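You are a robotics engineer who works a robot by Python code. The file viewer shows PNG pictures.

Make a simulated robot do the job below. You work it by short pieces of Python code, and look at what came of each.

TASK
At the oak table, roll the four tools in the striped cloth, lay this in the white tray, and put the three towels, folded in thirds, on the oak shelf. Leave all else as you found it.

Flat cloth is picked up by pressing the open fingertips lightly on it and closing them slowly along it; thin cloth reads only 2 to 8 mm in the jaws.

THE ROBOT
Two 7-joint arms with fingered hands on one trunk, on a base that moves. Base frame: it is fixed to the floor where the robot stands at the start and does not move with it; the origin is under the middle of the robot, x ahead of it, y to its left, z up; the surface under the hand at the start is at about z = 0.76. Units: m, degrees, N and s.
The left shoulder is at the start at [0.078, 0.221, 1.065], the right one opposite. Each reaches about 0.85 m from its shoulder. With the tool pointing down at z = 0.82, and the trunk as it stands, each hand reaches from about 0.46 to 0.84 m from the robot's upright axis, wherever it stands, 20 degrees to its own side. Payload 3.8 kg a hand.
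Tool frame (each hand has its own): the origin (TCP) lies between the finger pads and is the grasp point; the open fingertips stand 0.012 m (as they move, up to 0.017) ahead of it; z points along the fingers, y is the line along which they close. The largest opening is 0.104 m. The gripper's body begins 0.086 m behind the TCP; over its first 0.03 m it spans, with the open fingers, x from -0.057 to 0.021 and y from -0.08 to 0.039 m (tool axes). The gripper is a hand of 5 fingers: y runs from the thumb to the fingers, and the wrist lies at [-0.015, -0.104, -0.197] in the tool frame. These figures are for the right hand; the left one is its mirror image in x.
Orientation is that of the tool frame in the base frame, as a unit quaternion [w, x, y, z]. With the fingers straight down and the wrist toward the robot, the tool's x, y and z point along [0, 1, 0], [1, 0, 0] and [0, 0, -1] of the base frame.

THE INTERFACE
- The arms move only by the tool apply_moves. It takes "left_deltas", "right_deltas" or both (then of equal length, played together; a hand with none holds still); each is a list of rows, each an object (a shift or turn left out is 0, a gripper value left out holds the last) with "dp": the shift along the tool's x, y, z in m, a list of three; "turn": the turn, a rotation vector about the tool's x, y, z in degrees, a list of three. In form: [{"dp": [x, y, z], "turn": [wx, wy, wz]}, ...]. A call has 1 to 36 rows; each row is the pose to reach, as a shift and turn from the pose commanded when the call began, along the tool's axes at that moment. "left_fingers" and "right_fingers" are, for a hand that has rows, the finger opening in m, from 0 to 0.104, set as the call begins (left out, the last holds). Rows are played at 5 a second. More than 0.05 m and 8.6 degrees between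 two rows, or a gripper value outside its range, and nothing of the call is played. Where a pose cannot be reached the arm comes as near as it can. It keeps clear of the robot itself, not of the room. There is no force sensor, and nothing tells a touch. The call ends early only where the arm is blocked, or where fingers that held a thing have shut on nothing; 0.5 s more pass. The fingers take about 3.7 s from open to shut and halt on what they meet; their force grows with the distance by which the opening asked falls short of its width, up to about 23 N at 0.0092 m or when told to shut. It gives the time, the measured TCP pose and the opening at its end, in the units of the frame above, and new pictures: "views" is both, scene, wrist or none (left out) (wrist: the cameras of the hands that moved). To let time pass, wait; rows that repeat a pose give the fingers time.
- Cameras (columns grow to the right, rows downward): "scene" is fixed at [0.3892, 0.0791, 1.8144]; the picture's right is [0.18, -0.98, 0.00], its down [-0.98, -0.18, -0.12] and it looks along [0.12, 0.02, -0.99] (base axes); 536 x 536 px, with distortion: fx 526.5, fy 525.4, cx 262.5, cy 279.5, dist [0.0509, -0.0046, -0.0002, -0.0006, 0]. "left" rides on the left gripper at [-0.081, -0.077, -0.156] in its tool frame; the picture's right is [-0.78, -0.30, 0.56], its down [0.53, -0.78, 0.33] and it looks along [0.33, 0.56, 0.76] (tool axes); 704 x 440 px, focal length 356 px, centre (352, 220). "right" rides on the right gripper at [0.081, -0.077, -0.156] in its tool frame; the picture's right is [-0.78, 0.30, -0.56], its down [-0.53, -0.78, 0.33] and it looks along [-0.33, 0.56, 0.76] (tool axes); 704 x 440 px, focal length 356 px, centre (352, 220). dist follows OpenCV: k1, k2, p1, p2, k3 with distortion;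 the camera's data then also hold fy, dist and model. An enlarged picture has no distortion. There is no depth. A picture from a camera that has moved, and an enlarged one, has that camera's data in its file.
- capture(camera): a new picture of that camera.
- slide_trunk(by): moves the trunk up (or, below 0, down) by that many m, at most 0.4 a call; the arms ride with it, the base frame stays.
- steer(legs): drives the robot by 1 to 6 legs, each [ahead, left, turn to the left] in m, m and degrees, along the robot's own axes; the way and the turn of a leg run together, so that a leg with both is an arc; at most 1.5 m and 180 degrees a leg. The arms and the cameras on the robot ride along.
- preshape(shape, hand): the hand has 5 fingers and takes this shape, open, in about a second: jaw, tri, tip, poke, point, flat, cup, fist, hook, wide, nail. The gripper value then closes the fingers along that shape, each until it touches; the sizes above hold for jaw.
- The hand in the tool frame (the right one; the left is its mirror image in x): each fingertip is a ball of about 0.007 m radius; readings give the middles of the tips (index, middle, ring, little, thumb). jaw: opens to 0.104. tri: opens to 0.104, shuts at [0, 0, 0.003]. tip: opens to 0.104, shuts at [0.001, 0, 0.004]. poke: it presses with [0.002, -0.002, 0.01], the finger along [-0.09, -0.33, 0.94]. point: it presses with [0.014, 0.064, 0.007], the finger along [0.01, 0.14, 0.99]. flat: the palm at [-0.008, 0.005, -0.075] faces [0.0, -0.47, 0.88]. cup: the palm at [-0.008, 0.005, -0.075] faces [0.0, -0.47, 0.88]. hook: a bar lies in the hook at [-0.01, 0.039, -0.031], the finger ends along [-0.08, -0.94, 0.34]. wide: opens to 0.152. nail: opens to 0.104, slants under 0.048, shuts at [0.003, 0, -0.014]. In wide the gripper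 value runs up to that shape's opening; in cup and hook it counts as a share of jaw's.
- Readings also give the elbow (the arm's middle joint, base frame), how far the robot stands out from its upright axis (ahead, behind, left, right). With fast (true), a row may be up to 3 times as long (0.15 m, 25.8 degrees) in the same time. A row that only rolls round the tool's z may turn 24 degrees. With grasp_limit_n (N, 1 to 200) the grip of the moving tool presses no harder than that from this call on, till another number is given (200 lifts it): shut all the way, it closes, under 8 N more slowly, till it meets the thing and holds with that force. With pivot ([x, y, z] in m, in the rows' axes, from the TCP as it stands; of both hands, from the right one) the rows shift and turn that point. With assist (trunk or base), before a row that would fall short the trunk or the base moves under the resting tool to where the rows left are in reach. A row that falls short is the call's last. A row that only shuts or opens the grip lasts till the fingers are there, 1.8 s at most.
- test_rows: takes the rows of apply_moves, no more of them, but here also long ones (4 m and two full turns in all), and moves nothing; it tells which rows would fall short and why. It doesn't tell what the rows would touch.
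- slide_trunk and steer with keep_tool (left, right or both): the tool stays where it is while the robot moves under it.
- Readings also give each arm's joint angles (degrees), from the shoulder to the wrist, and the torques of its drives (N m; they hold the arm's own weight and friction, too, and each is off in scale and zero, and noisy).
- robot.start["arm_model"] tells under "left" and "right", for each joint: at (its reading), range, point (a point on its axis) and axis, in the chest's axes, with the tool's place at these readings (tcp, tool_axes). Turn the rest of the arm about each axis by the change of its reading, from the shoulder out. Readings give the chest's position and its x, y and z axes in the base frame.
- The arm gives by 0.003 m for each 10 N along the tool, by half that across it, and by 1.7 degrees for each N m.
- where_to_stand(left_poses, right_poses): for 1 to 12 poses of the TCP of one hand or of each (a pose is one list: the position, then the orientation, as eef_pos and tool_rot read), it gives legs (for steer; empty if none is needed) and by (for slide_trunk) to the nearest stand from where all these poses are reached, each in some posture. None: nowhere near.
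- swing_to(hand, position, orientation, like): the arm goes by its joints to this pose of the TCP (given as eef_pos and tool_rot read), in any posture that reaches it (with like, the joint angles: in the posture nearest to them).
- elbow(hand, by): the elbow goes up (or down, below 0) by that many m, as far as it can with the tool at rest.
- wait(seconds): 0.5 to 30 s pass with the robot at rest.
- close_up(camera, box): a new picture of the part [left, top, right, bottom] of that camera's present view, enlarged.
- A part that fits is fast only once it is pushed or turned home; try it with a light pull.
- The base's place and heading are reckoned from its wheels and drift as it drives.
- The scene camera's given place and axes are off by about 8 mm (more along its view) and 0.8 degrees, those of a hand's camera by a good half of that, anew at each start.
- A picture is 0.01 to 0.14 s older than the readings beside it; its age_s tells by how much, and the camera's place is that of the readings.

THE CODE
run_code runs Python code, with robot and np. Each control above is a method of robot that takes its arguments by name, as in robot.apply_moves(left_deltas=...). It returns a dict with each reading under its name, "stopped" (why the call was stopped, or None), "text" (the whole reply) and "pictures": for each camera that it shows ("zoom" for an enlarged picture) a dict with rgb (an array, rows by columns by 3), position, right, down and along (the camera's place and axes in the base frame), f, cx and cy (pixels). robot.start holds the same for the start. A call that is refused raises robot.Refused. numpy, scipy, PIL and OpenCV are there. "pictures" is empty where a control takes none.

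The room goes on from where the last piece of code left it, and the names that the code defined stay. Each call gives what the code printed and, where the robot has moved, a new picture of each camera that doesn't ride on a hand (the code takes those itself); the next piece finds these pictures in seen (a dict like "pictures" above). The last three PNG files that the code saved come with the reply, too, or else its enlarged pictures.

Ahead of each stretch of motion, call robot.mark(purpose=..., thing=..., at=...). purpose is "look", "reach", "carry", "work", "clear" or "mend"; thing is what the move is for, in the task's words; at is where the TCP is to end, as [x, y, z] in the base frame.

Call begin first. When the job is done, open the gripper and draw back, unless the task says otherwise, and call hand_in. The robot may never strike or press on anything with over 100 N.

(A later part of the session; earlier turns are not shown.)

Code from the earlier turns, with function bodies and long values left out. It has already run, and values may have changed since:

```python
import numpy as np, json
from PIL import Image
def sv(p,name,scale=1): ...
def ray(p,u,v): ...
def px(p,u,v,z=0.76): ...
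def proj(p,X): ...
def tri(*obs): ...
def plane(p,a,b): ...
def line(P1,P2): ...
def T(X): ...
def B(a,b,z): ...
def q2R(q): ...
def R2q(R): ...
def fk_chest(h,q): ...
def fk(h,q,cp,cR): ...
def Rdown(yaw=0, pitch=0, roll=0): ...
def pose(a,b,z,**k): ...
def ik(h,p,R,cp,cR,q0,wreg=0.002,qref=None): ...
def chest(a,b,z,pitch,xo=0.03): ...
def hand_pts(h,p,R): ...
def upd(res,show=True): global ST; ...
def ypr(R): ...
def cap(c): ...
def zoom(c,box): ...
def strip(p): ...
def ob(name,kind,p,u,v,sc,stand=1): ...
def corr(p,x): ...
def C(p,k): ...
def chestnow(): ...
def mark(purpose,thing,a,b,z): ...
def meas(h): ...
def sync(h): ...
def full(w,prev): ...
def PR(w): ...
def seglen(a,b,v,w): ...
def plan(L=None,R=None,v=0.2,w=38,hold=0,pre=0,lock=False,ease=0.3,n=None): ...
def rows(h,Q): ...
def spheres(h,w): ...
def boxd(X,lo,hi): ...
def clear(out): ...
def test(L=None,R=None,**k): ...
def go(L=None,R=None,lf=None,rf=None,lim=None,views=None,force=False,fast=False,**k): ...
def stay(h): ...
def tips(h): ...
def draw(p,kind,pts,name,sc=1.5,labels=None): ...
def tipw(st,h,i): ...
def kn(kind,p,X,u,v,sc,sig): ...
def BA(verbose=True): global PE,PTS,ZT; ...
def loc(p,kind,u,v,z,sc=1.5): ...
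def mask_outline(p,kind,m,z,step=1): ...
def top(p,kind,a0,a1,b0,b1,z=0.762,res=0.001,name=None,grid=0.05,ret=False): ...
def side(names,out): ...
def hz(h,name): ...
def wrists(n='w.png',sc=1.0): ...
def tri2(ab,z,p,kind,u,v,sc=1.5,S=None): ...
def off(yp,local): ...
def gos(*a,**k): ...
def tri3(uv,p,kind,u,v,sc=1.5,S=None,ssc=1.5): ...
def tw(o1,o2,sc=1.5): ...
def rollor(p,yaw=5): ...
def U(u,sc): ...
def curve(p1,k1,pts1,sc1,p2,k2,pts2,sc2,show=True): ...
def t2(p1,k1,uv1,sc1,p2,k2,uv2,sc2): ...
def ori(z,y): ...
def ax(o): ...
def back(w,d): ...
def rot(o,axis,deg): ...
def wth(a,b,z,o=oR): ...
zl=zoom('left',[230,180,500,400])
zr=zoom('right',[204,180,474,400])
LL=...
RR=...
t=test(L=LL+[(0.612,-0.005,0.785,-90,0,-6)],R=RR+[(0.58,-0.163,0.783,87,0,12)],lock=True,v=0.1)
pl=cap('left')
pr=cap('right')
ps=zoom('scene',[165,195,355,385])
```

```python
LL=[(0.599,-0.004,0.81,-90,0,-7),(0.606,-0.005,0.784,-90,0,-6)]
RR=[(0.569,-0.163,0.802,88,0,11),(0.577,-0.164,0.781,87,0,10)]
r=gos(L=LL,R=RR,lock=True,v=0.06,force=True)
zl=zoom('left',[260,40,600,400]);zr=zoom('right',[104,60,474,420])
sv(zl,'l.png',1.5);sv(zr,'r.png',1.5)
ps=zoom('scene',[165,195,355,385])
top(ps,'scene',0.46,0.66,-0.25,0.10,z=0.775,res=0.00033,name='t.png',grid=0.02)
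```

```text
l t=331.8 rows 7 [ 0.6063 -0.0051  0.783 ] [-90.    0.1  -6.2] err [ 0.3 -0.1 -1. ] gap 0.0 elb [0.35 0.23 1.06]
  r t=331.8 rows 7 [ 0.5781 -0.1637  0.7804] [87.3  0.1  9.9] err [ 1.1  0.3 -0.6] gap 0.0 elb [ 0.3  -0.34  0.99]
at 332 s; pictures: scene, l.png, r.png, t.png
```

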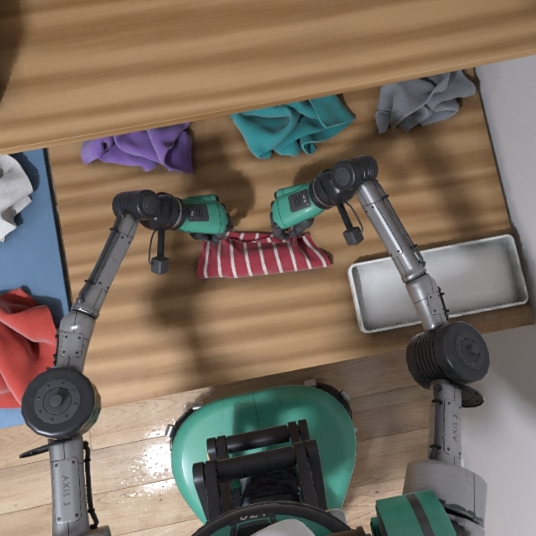

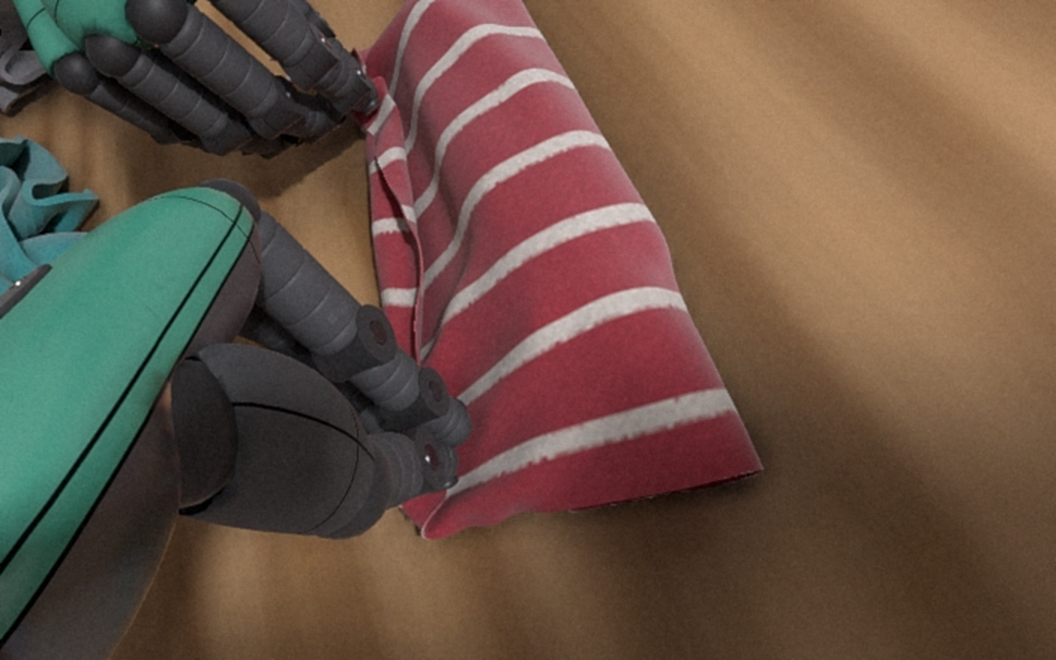

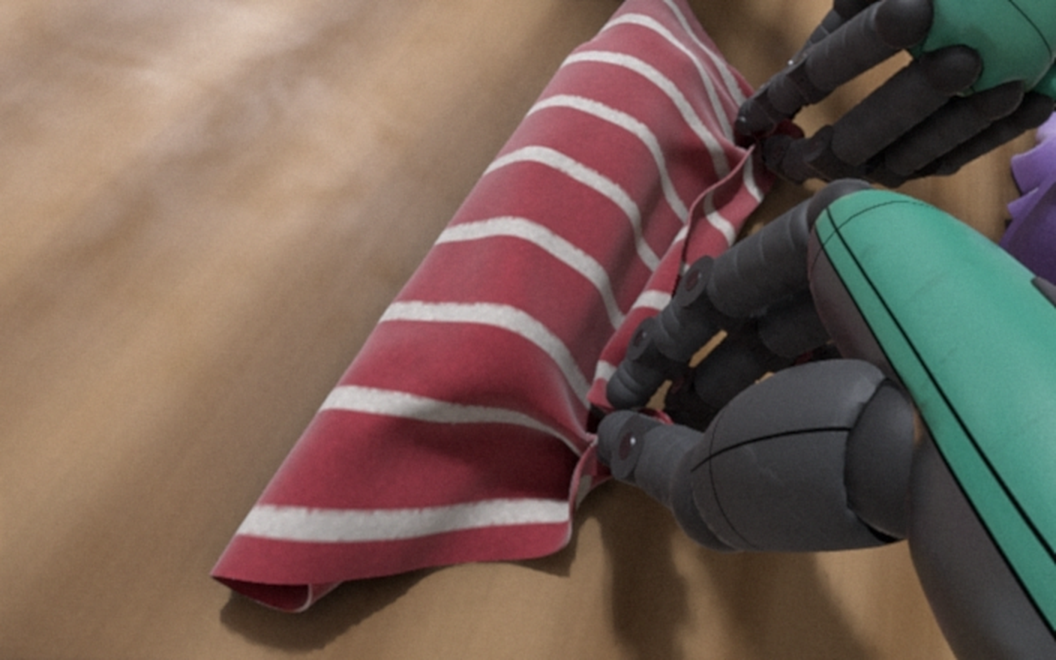

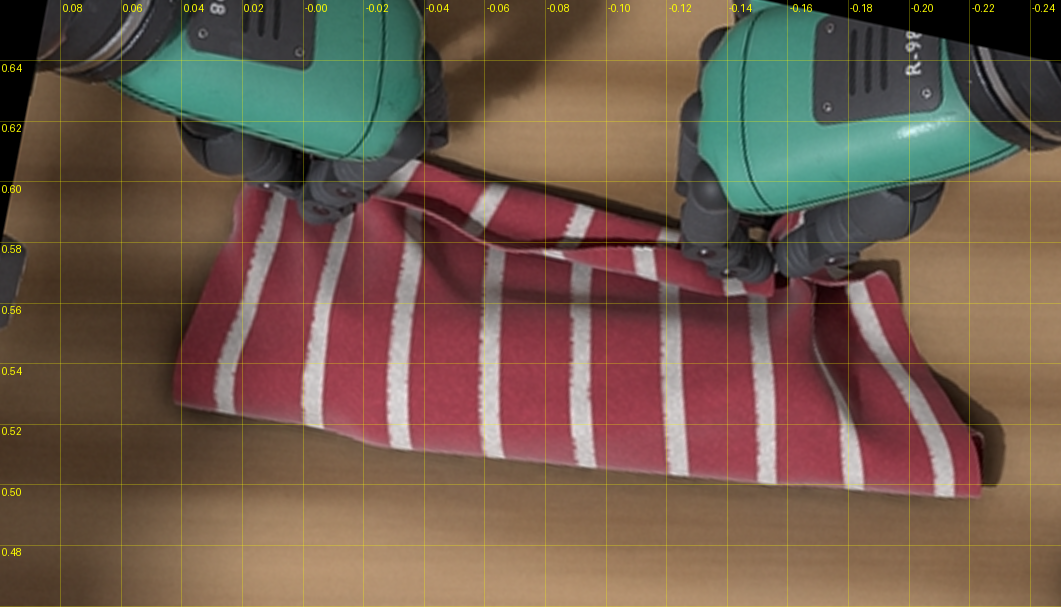

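```python
r=gos(L=[(0.608,-0.002,0.786,-90,0,-4)],R=[(0.58,-0.168,0.783,87,0,8)],lf=0.036,rf=0.036,lock=True,n=4,ease=0,force=True)
r=gos(L=[(0.614,0.005,0.81,-91,1,0),(0.595,0.04,0.83,-93,2,8)],R=[(0.588,-0.175,0.807,86,1,2),(0.575,-0.215,0.83,84,2,-8)],lock=True,v=0.12,force=True)
zl=zoom('left',[260,40,600,400]);zr=zoom('right',[104,60,474,420])
sv(zl,'l.png',1.5);sv(zr,'r.png',1.5)
ps=zoom('scene',[165,195,355,385])
top(ps,'scene',0.46,0.66,-0.25,0.10,z=0.775,res=0.00033,name='t.png',grid=0.02)
```

```text
l t=333.4 rows 4 [ 0.6089 -0.0022  0.7851] [-90.    0.   -4.1] err [ 0.9 -0.2 -0.9] gap 0.0364 elb [0.35 0.24 1.06]
  r t=333.4 rows 4 [ 0.5806 -0.1678  0.7822] [86.8 -0.1  8.3] err [ 0.6  0.2 -0.8] gap 0.0352 elb [ 0.3  -0.35  0.99]
  l t=334.9 rows 5 [0.5963 0.0396 0.8294] [-92.8   2.    7.9] err [ 1.3 -0.4 -0.6] gap 0.0364 elb [0.33 0.34 1.1 ]
  r t=334.9 rows 5 [ 0.5755 -0.215   0.8301] [84.   2.1 -7.9] err [0.5 0.  0.1] gap 0.0356 elb [ 0.24 -0.43  1.  ]
at 335 s; pictures: scene, l.png, r.png, t.png
```

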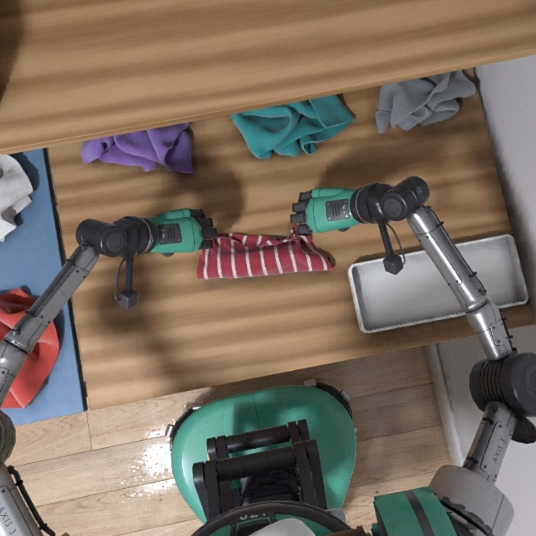

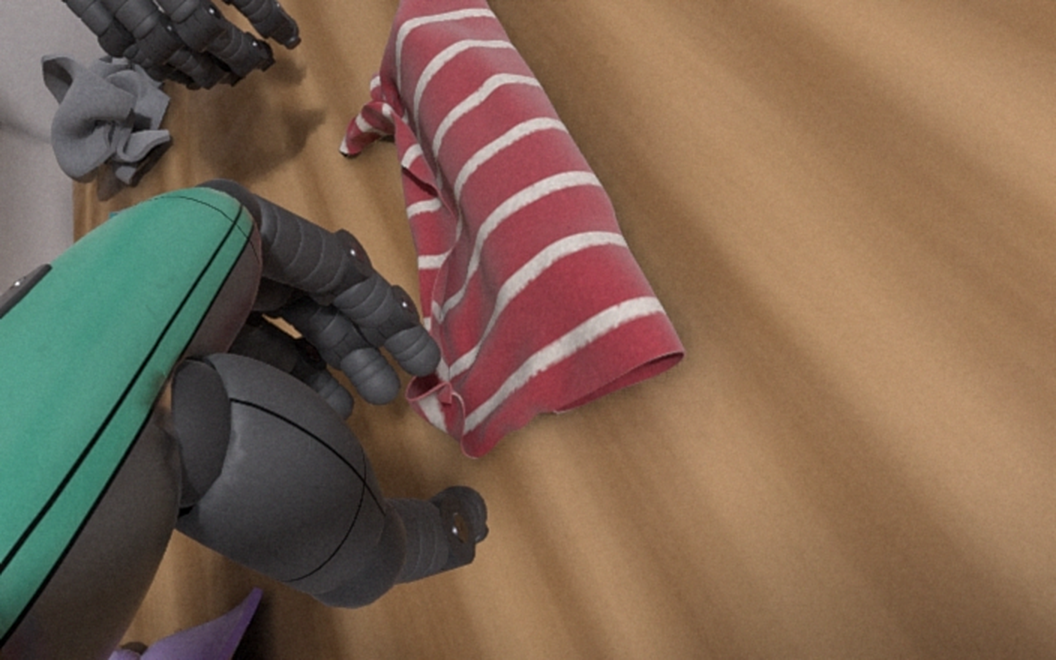

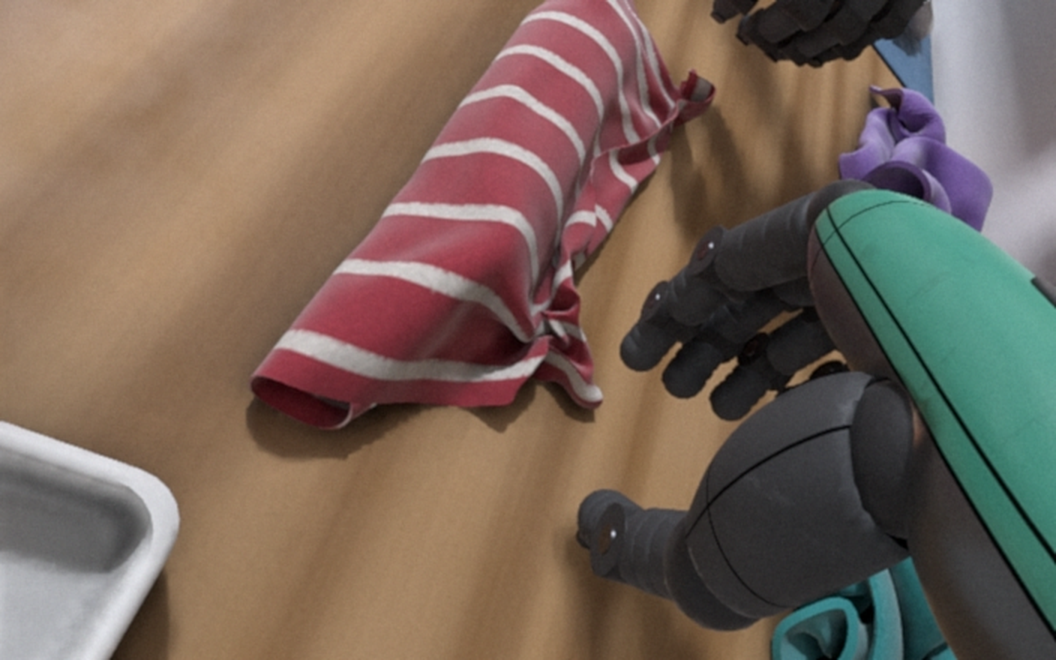

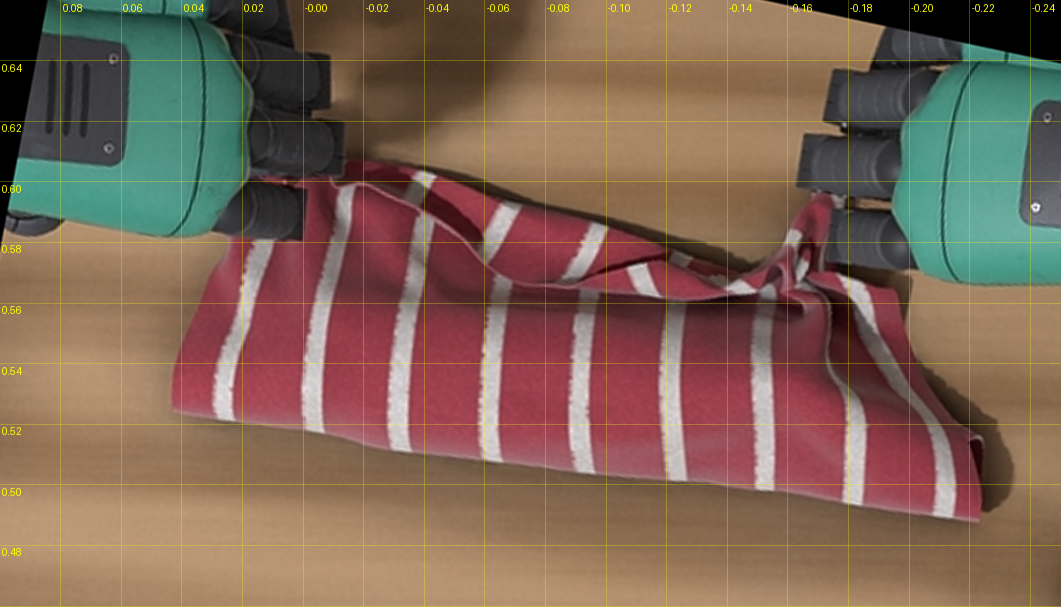

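```python
mark('work','tail of the striped cloth',0.62,-0.02,0.779)
oL=(-96,2,28);oR_=(84,2,-28)
iL=np.array([-0.006,0.021,0.004]);iR=np.array([0.006,0.021,0.004])
def wi(h,a,b,z):
    if h=='left': return tuple(np.array([a+0.005,b+0.003,z+0.003])-off(oL,iL))+oL
    return tuple(np.array([a-0.003,b-0.005,z-0.002])-off(oR_,iR))+oR_
LL=[wi('left',0.555,-0.042,0.812),wi('left',0.554,-0.044,0.7965)];RR=[wi('right',0.546,-0.126,0.812),wi('right',0.545,-0.124,0.7965)]
L2=[wi('left',0.567,-0.045,0.785),wi('left',0.577,-0.046,0.773),wi('left',0.587,-0.047,0.7703),wi('left',0.625,-0.05,0.770)]
R2=[wi('right',0.558,-0.125,0.785),wi('right',0.567,-0.126,0.773),wi('right',0.577,-0.127,0.7703),wi('right',0.612,-0.13,0.770)]
t=test(L=LL+L2,R=RR+R2,lock=True,v=0.1)
if 'every row' in t['text']:
    r=gos(L=LL,R=RR,lock=True,v=0.1,lf=0.028,rf=0.028,force=True)
    print(tips('left')[0].round(4),tips('right')[0].round(4))
zl=zoom('left',[260,100,560,380]);zr=zoom('right',[144,100,444,380])
sv(zl,'l.png',1.5);sv(zr,'r.png',1.5)
```

```text
10 rows {'shelf': 0.089, 'wall': 0.247, 'hands': -0.015}
every row is in reach
left fingertips at the last pose, as now bent (base frame): [[0.606, 0.18, 0.773], [0.62, 0.184, 0.781], [0.632, 0.187, 0.792], [0.64, 0.187, 0.81], [0.598, 0.231, 0.775]]
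right fingertips at the last pose, as now bent (base frame): [[0.616, 0.098, 0.768], [0.63, 0.102, 0.776], [0.643, 0.106, 0.788], [0.649, 0.11, 0.805], [0.635, 0.051, 0.77]]
  l t=336.7 rows 6 [ 0.5661 -0.0203  0.8053] [-96.    2.   28.1] err [1.1 0.1 0.1] gap 0.0284 elb [0.33 0.34 1.12]
  r t=336.7 rows 6 [ 0.5439 -0.1507  0.7997] [ 83.8   2.1 -27.7] err [ 0.4 -0.3 -0.5] gap 0.0284 elb [ 0.19 -0.45  0.98]
[ 0.5603 -0.0404  0.7995] [ 0.5416 -0.129   0.7936]
at 337 s; pictures: scene, l.png, r.png
```

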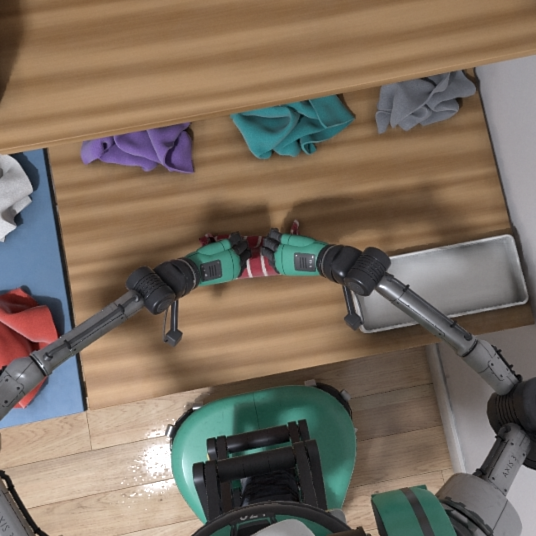

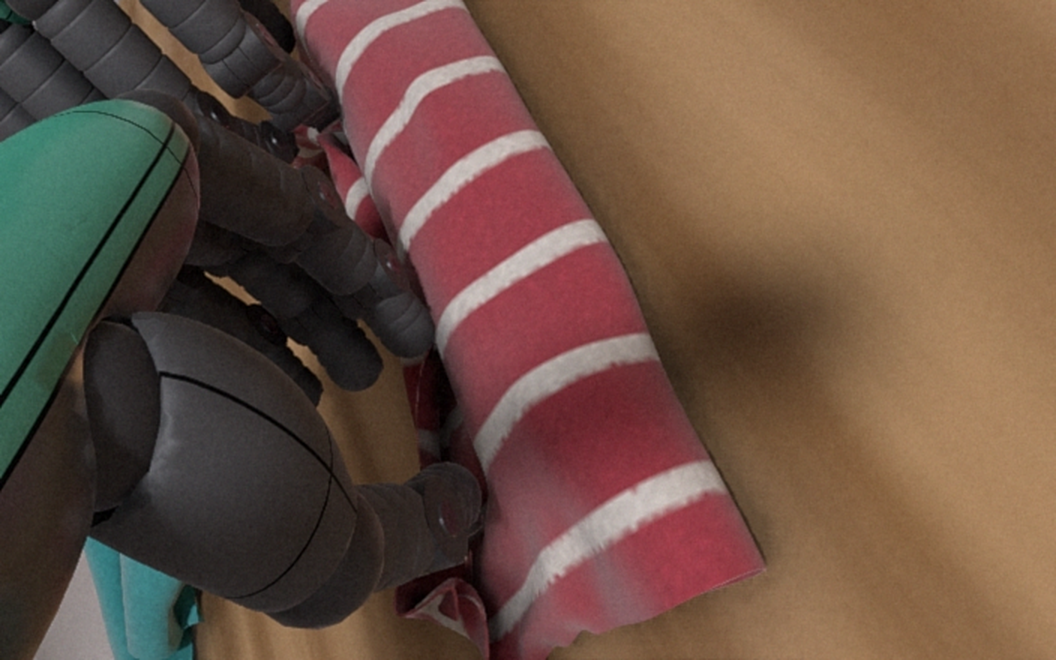

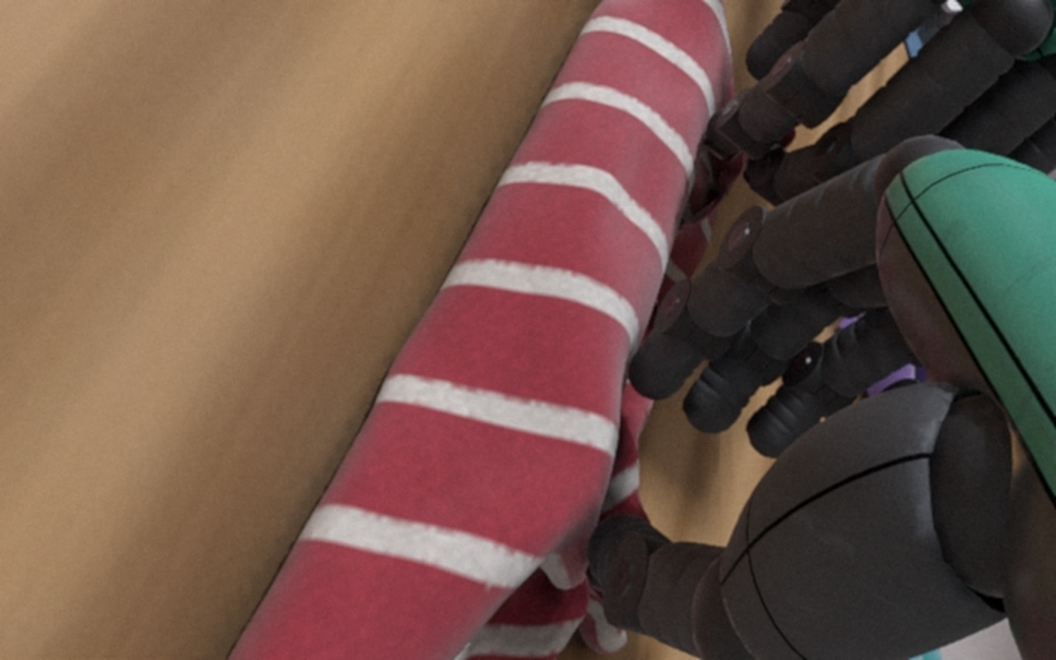

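```python
r=gos(L=L2,R=R2,lock=True,v=0.05,force=True)
print(tips('left')[0].round(4),tips('right')[0].round(4))
r=gos(L=[wi('left',0.628,-0.045,0.795),(0.60,0.045,0.825,-94,2,14)],R=[wi('right',0.615,-0.135,0.795),(0.575,-0.225,0.825,85,2,-14)],lock=True,v=0.13,force=True)
zl=zoom('left',[260,40,600,400]);zr=zoom('right',[104,60,474,420])
sv(zl,'l.png',1.5);sv(zr,'r.png',1.5)
ps=zoom('scene',[165,185,355,375])
top(ps,'scene',0.46,0.68,-0.25,0.10,z=0.775,res=0.00033,name='t.png',grid=0.02)
```

```text
l t=339.3 rows 10 [ 0.6362 -0.0265  0.7795] [-95.9   2.1  27.7] err [ 0.2 -0.1  0.8] gap 0.028 elb [0.34 0.3  1.06]
  r t=339.3 rows 10 [ 0.6113 -0.1562  0.7727] [ 83.8   2.1 -27.7] err [ 0.7  0.2 -1. ] gap 0.0284 elb [ 0.23 -0.41  0.96]
[ 0.6304 -0.0466  0.7738] [ 0.609  -0.1345  0.7666]
  l t=341.2 rows 6 [0.601  0.045  0.8242] [-94.    2.2  14. ] err [ 1.  -0.  -0.8] gap 0.028 elb [0.32 0.35 1.1 ]
  r t=341.2 rows 6 [ 0.5758 -0.2248  0.8244] [ 85.    2.1 -13.8] err [ 0.8  0.2 -0.6] gap 0.0284 elb [ 0.22 -0.44  1.  ]
at 341 s; pictures: scene, l.png, r.png, t.png
```

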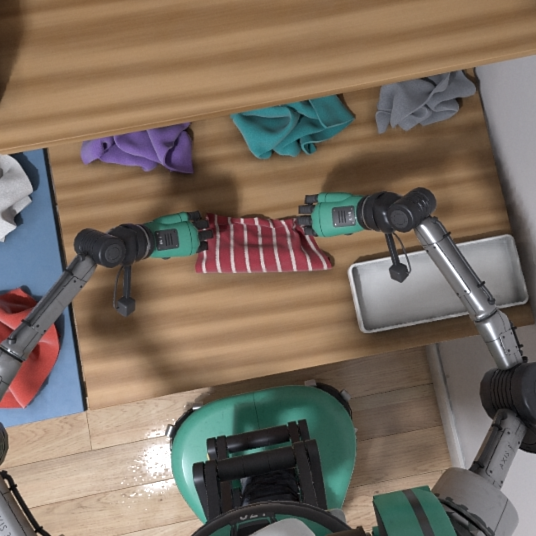

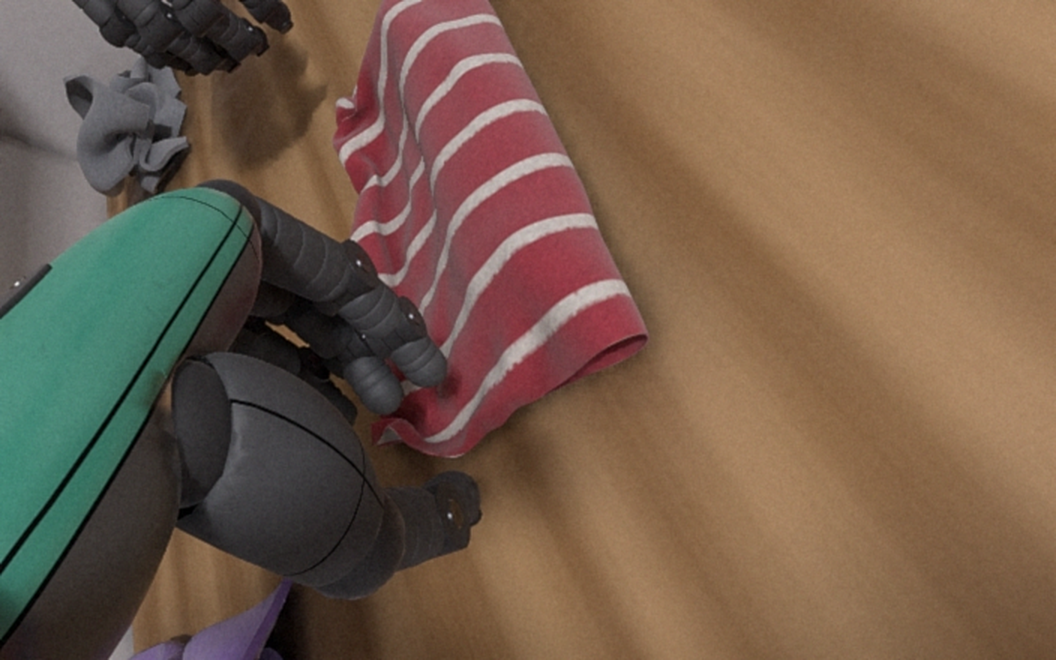

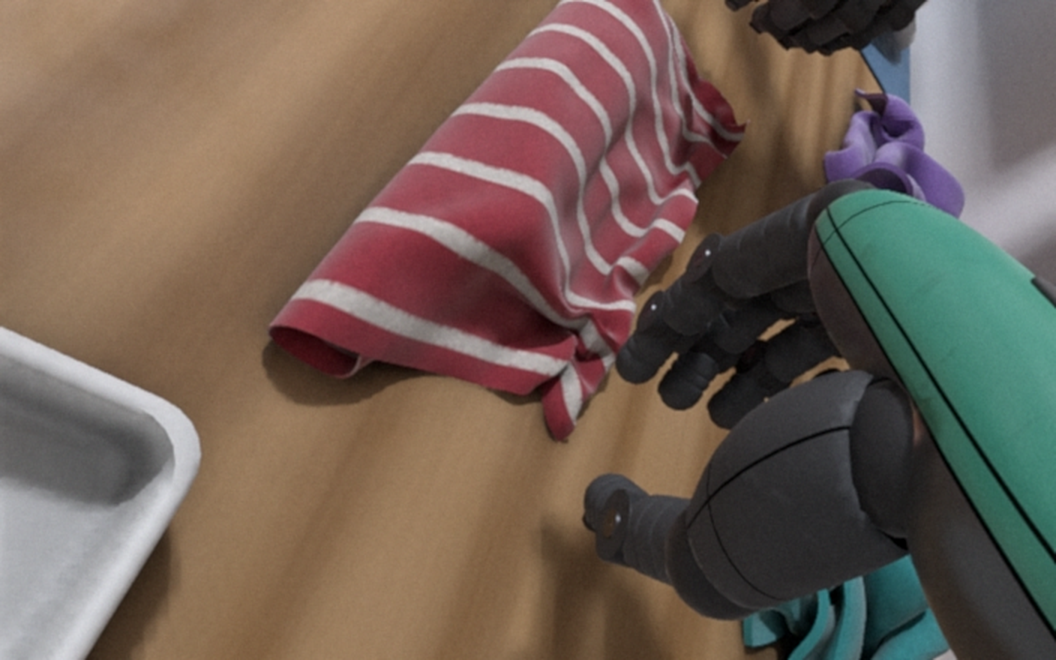

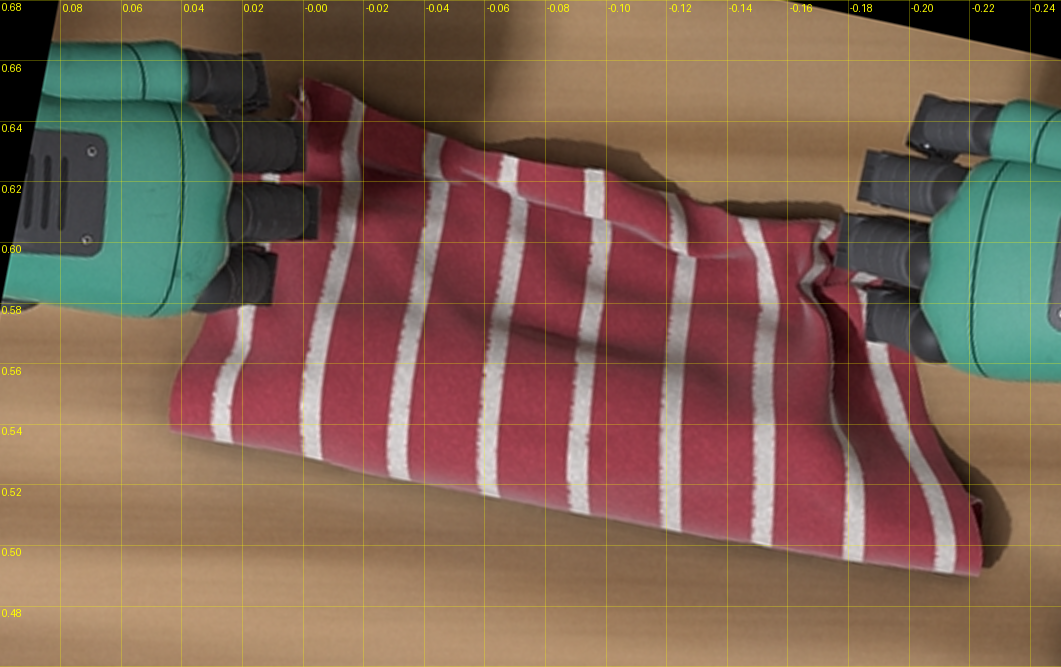

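```python
gL=(0.564,0.026,0.777,-10,0,-8);gR=(0.512,-0.201,0.772,-10,0,8)
pL=[(0.585,0.045,0.84,-55,1,0),back(gL,0.045)];pR=[(0.55,-0.22,0.84,40,1,-2),back(gR,0.045)]
for yl,rl,yr,rr in [(-28,-15,-10,5),(-30,-20,-15,0),(-35,-20,0,0),(-25,-25,-5,0)]:
    cL=[(0.56,0.022,0.88,-10,0,-8),(0.46,-0.14,0.90,(yl-10)/2,0,(rl-8)/2),(0.365,-0.305,0.885,yl,0,rl),(0.43,-0.305,0.787,yl,0,rl)]
    cR=[(0.512,-0.199,0.875,-10,0,8),(0.435,-0.365,0.895,(yr-10)/2,0,(rr+8)/2),(0.357,-0.532,0.88,yr,0,rr),(0.422,-0.532,0.782,yr,0,rr)]
    print(yl,rl,yr,rr);t=test(L=pL+[gL]+cL,R=pR+[gR]+cR,lock=True)
```

```text
-28 -15 -10 5
37 rows {'shelf': 0.091, 'wall': 0.01, 'hands': 0.052}
every row is in reach
left fingertips at the last pose, as now bent (base frame): [[0.532, -0.139, 0.785], [0.534, -0.122, 0.781], [0.537, -0.105, 0.78], [0.541, -0.087, 0.788], [0.491, -0.127, 0.785]]
right fingertips at the last pose, as now bent (base frame): [[0.606, -0.333, 0.779], [0.609, -0.35, 0.777], [0.613, -0.366, 0.78], [0.618, -0.381, 0.791], [0.566, -0.347, 0.779]]
-30 -20 -15 0
37 rows {'shelf': 0.091, 'wall': 0.01, 'hands': 0.052}
every row is in reach
left fingertips at the last pose, as now bent (base frame): [[0.531, -0.14, 0.786], [0.534, -0.123, 0.78], [0.538, -0.107, 0.778], [0.542, -0.088, 0.784], [0.491, -0.127, 0.785]]
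right fingertips at the last pose, as now bent (base frame): [[0.607, -0.335, 0.778], [0.608, -0.352, 0.778], [0.611, -0.369, 0.782], [0.615, -0.382, 0.794], [0.565, -0.346, 0.779]]
-35 -20 0 0
37 rows {'shelf': 0.091, 'wall': 0.013, 'hands': 0.053}
every row is in reach
left fingertips at the last pose, as now bent (base frame): [[0.53, -0.141, 0.786], [0.534, -0.125, 0.78], [0.539, -0.109, 0.778], [0.546, -0.091, 0.784], [0.491, -0.125, 0.785]]
right fingertips at the last pose, as now bent (base frame): [[0.604, -0.33, 0.778], [0.61, -0.346, 0.778], [0.617, -0.361, 0.782], [0.624, -0.374, 0.794], [0.567, -0.351, 0.779]]
-25 -25 -5 0
37 rows {'shelf': 0.091, 'wall': 0.02, 'hands': 0.053}
every row is in reach
left fingertips at the last pose, as now bent (base frame): [[0.532, -0.138, 0.787], [0.533, -0.122, 0.779], [0.535, -0.106, 0.776], [0.539, -0.086, 0.78], [0.491, -0.129, 0.785]]
right fingertips at the last pose, as now bent (base frame): [[0.605, -0.332, 0.778], [0.61, -0.348, 0.778], [0.615, -0.364, 0.782], [0.621, -0.377, 0.794], [0.566, -0.349, 0.779]]
at 341 s; pictures: scene
```

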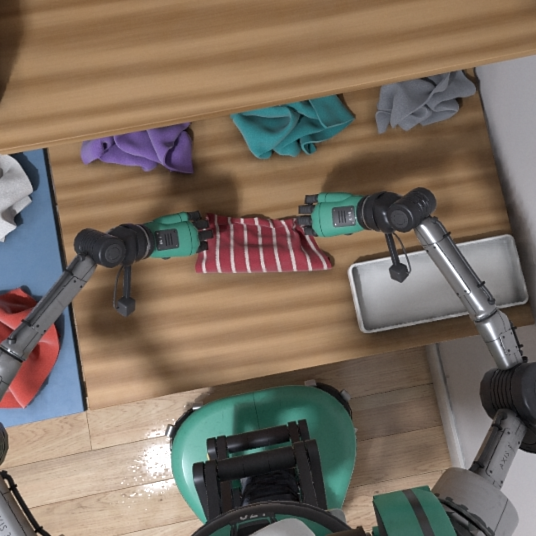

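```python
mark('reach','rolled striped cloth',*gL[:3])
r=gos(L=pL,R=pR,lock=True,lf=0.064,rf=0.06)
zl=zoom('left',[230,100,600,420]);zr=zoom('right',[104,100,474,420])
sv(zl,'l.png',1.5);sv(zr,'r.png',1.5)
ps=zoom('scene',[165,185,355,375])
top(ps,'scene',0.46,0.68,-0.25,0.10,z=0.78,res=0.00033,name='t.png',grid=0.02)
```

```text
l t=344.6 rows 15 [0.5666 0.0313 0.8208] [-9.8  0.3 -7.9] err [ 1.5 -0.8 -0.8] gap 0.0636 elb [0.32 0.35 1.15]
  r t=344.6 rows 15 [ 0.5114 -0.2077  0.8167] [-10.    0.    7.9] err [ 0.5 -0.5  0.1] gap 0.0588 elb [ 0.17 -0.47  1.  ]
at 345 s; pictures: scene, l.png, r.png, t.png
```

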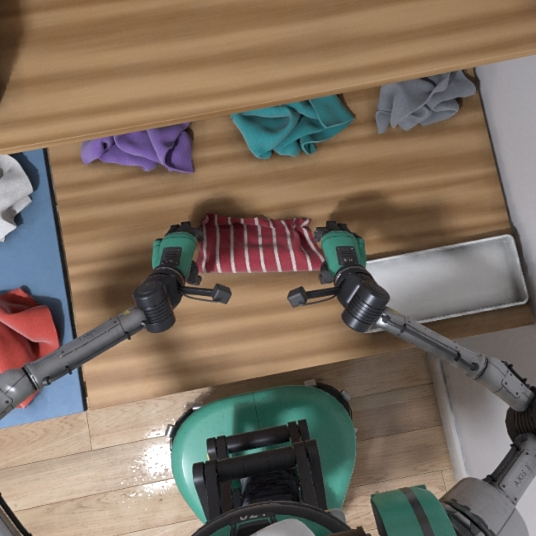

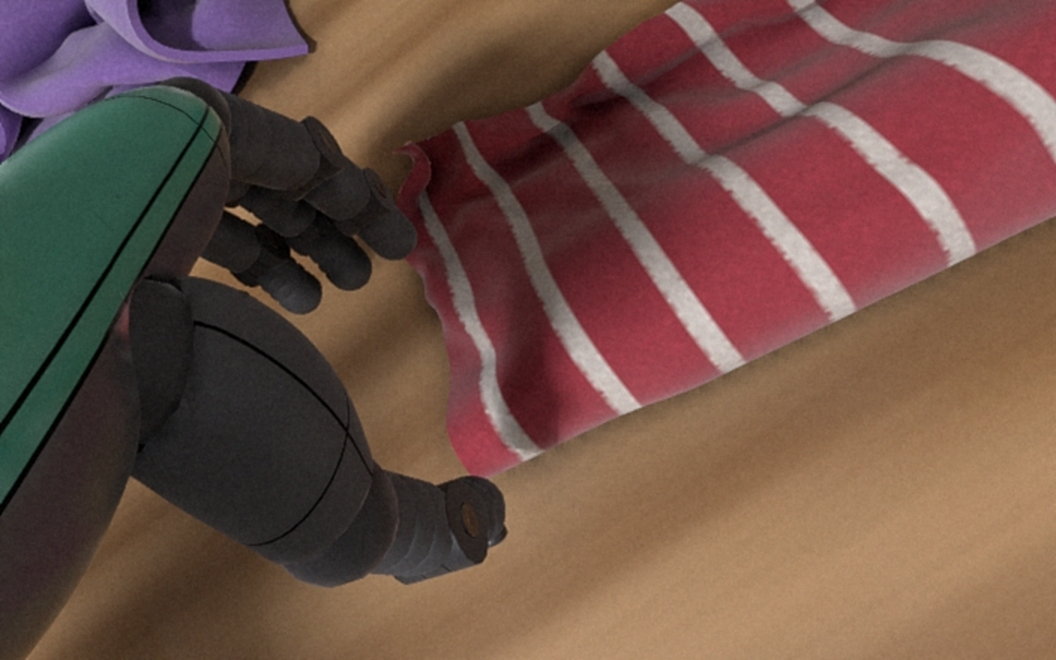

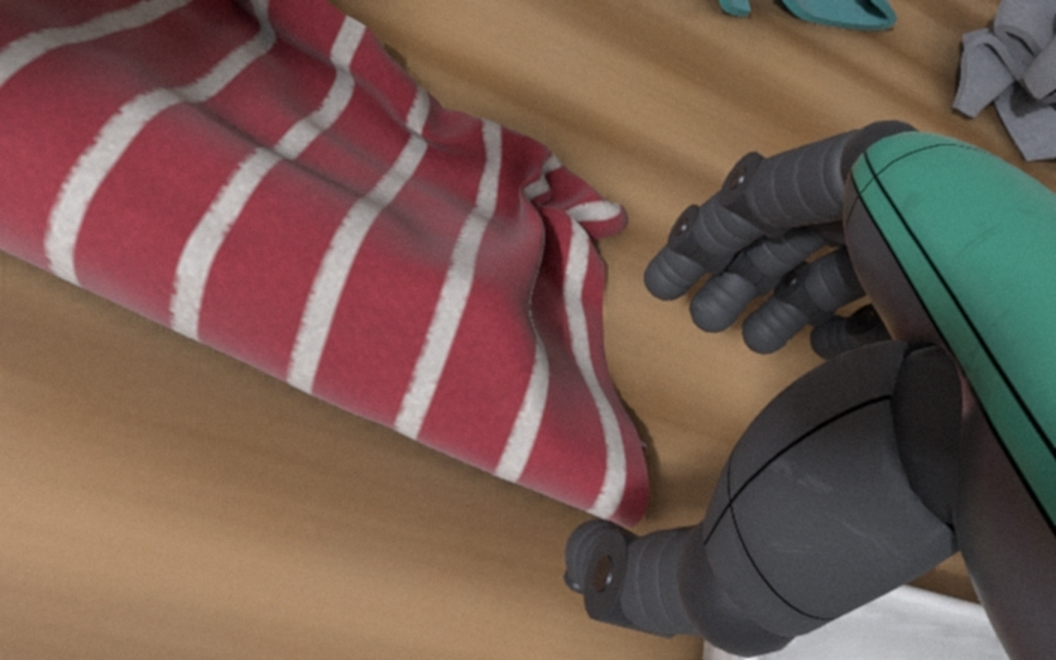

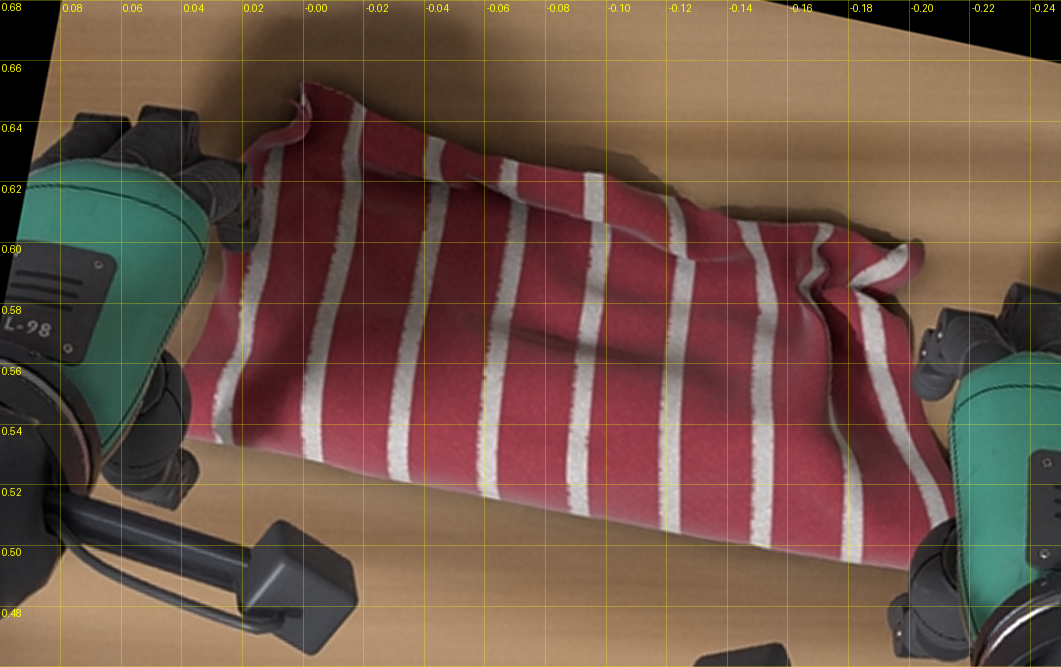

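```python
gL=(0.565,0.028,0.7765,-10,0,-8);gR=(0.512,-0.199,0.7715,-10,0,8)
r=gos(L=[gL],R=[gR],lock=True,v=0.08)
zl=zoom('left',[230,130,530,400]);zr=zoom('right',[174,130,474,400])
Image.fromarray(np.hstack([zl['rgb'],zr['rgb']])).save('w0.png')
r=gos(L=[(0.562,0.028,0.7765)],R=[(0.509,-0.199,0.7715)],lf=0.0,rf=0.0,lim=18,n=12,ease=0,lock=True)
zl=zoom('left',[230,130,530,400]);zr=zoom('right',[174,130,474,400])
Image.fromarray(np.hstack([zl['rgb'],zr['rgb']])).save('w1.png')
ps=zoom('scene',[165,185,355,375])
top(ps,'scene',0.46,0.68,-0.25,0.10,z=0.78,res=0.00033,name='t.png',grid=0.02)
```

```text
l t=346.1 rows 5 [0.5664 0.0274 0.7781] [-10.    0.6  -7.8] err [ 1.4 -0.6  1.6] gap 0.0632 elb [0.33 0.34 1.13]
  r t=346.1 rows 5 [ 0.5125 -0.1993  0.7713] [-10.    0.    7.9] err [ 0.5 -0.3 -0.2] gap 0.0588 elb [ 0.17 -0.46  0.98]
  l t=352.2 rows 12 [0.5637 0.0278 0.7771] [-10.    0.1  -8.2] err [ 1.7 -0.2  0.6] gap 0.0 elb [0.33 0.34 1.13]
  r t=352.2 rows 12 [ 0.5098 -0.1993  0.7715] [-10.    0.    7.9] err [ 0.8 -0.3  0. ] gap 0.0 elb [ 0.17 -0.46  0.98]
at 352 s; pictures: scene, w0.png, w1.png, t.png
```

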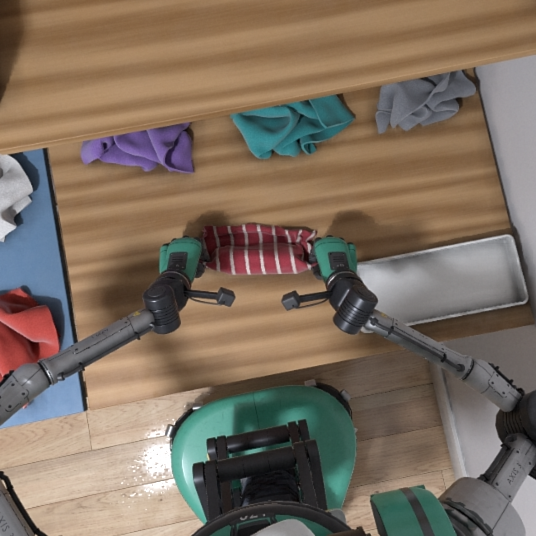

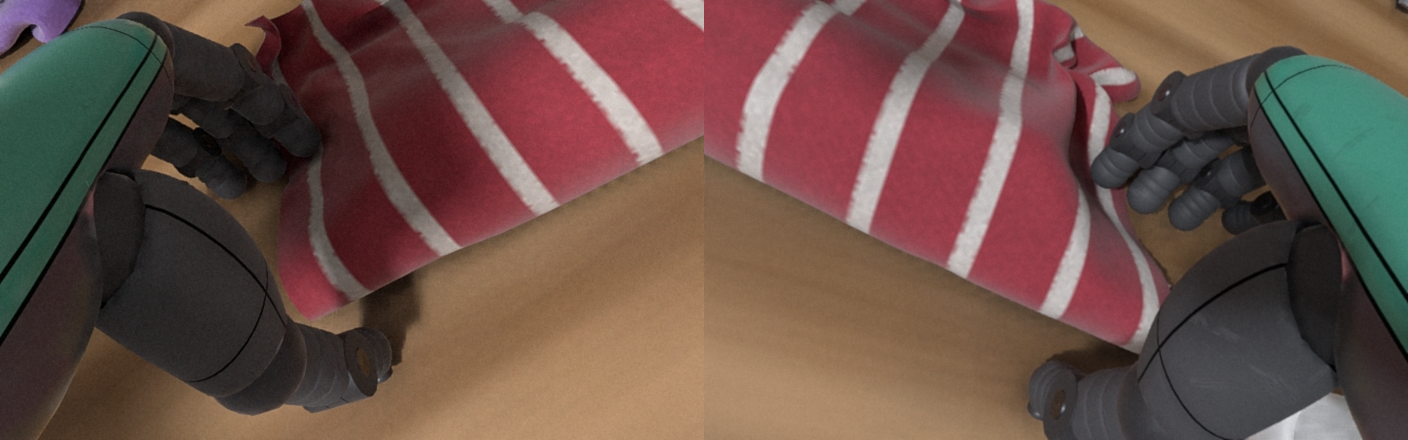

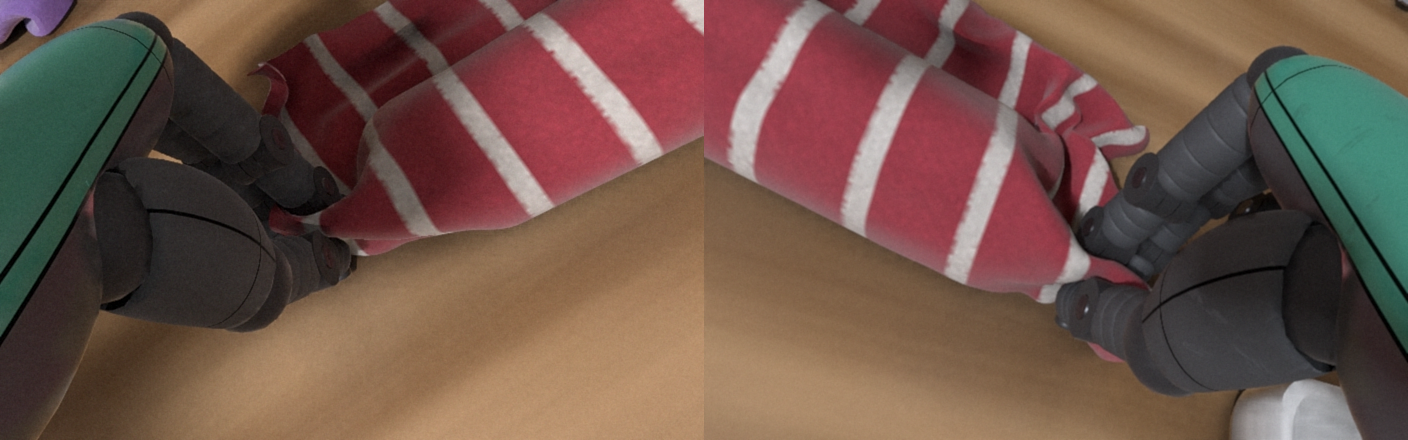

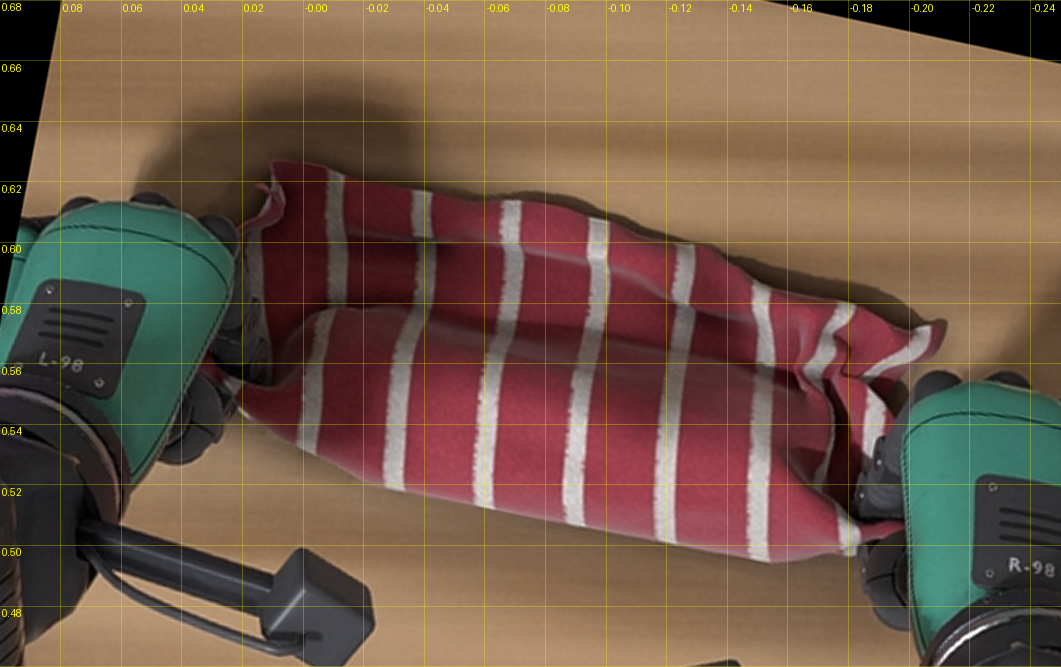

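```python
mark('carry','rolled striped cloth',0.425,-0.313,0.787)
r=gos(L=[(0.561,0.026,0.822)],R=[(0.509,-0.198,0.817)],lock=True,v=0.05)
zl=zoom('left',[230,60,704,420]);zr=zoom('right',[0,60,474,420])
sv(zl,'l.png',1.5);sv(zr,'r.png',1.5)
ps=zoom('scene',[165,185,355,375])
top(ps,'scene',0.46,0.68,-0.25,0.10,z=0.82,res=0.00033,name='t.png',grid=0.02)
```

```text
l t=354.2 rows 7 [0.5621 0.0259 0.8214] [-9.9 -0.  -8.3] err [ 1.1 -0.1 -0.6] gap 0.0 elb [0.32 0.35 1.15]
  r t=354.2 rows 7 [ 0.5098 -0.198   0.8169] [-10.   -0.    7.8] err [ 0.8  0.  -0.1] gap 0.0 elb [ 0.18 -0.46  0.99]
at 354 s; pictures: scene, l.png, r.png, t.png
```

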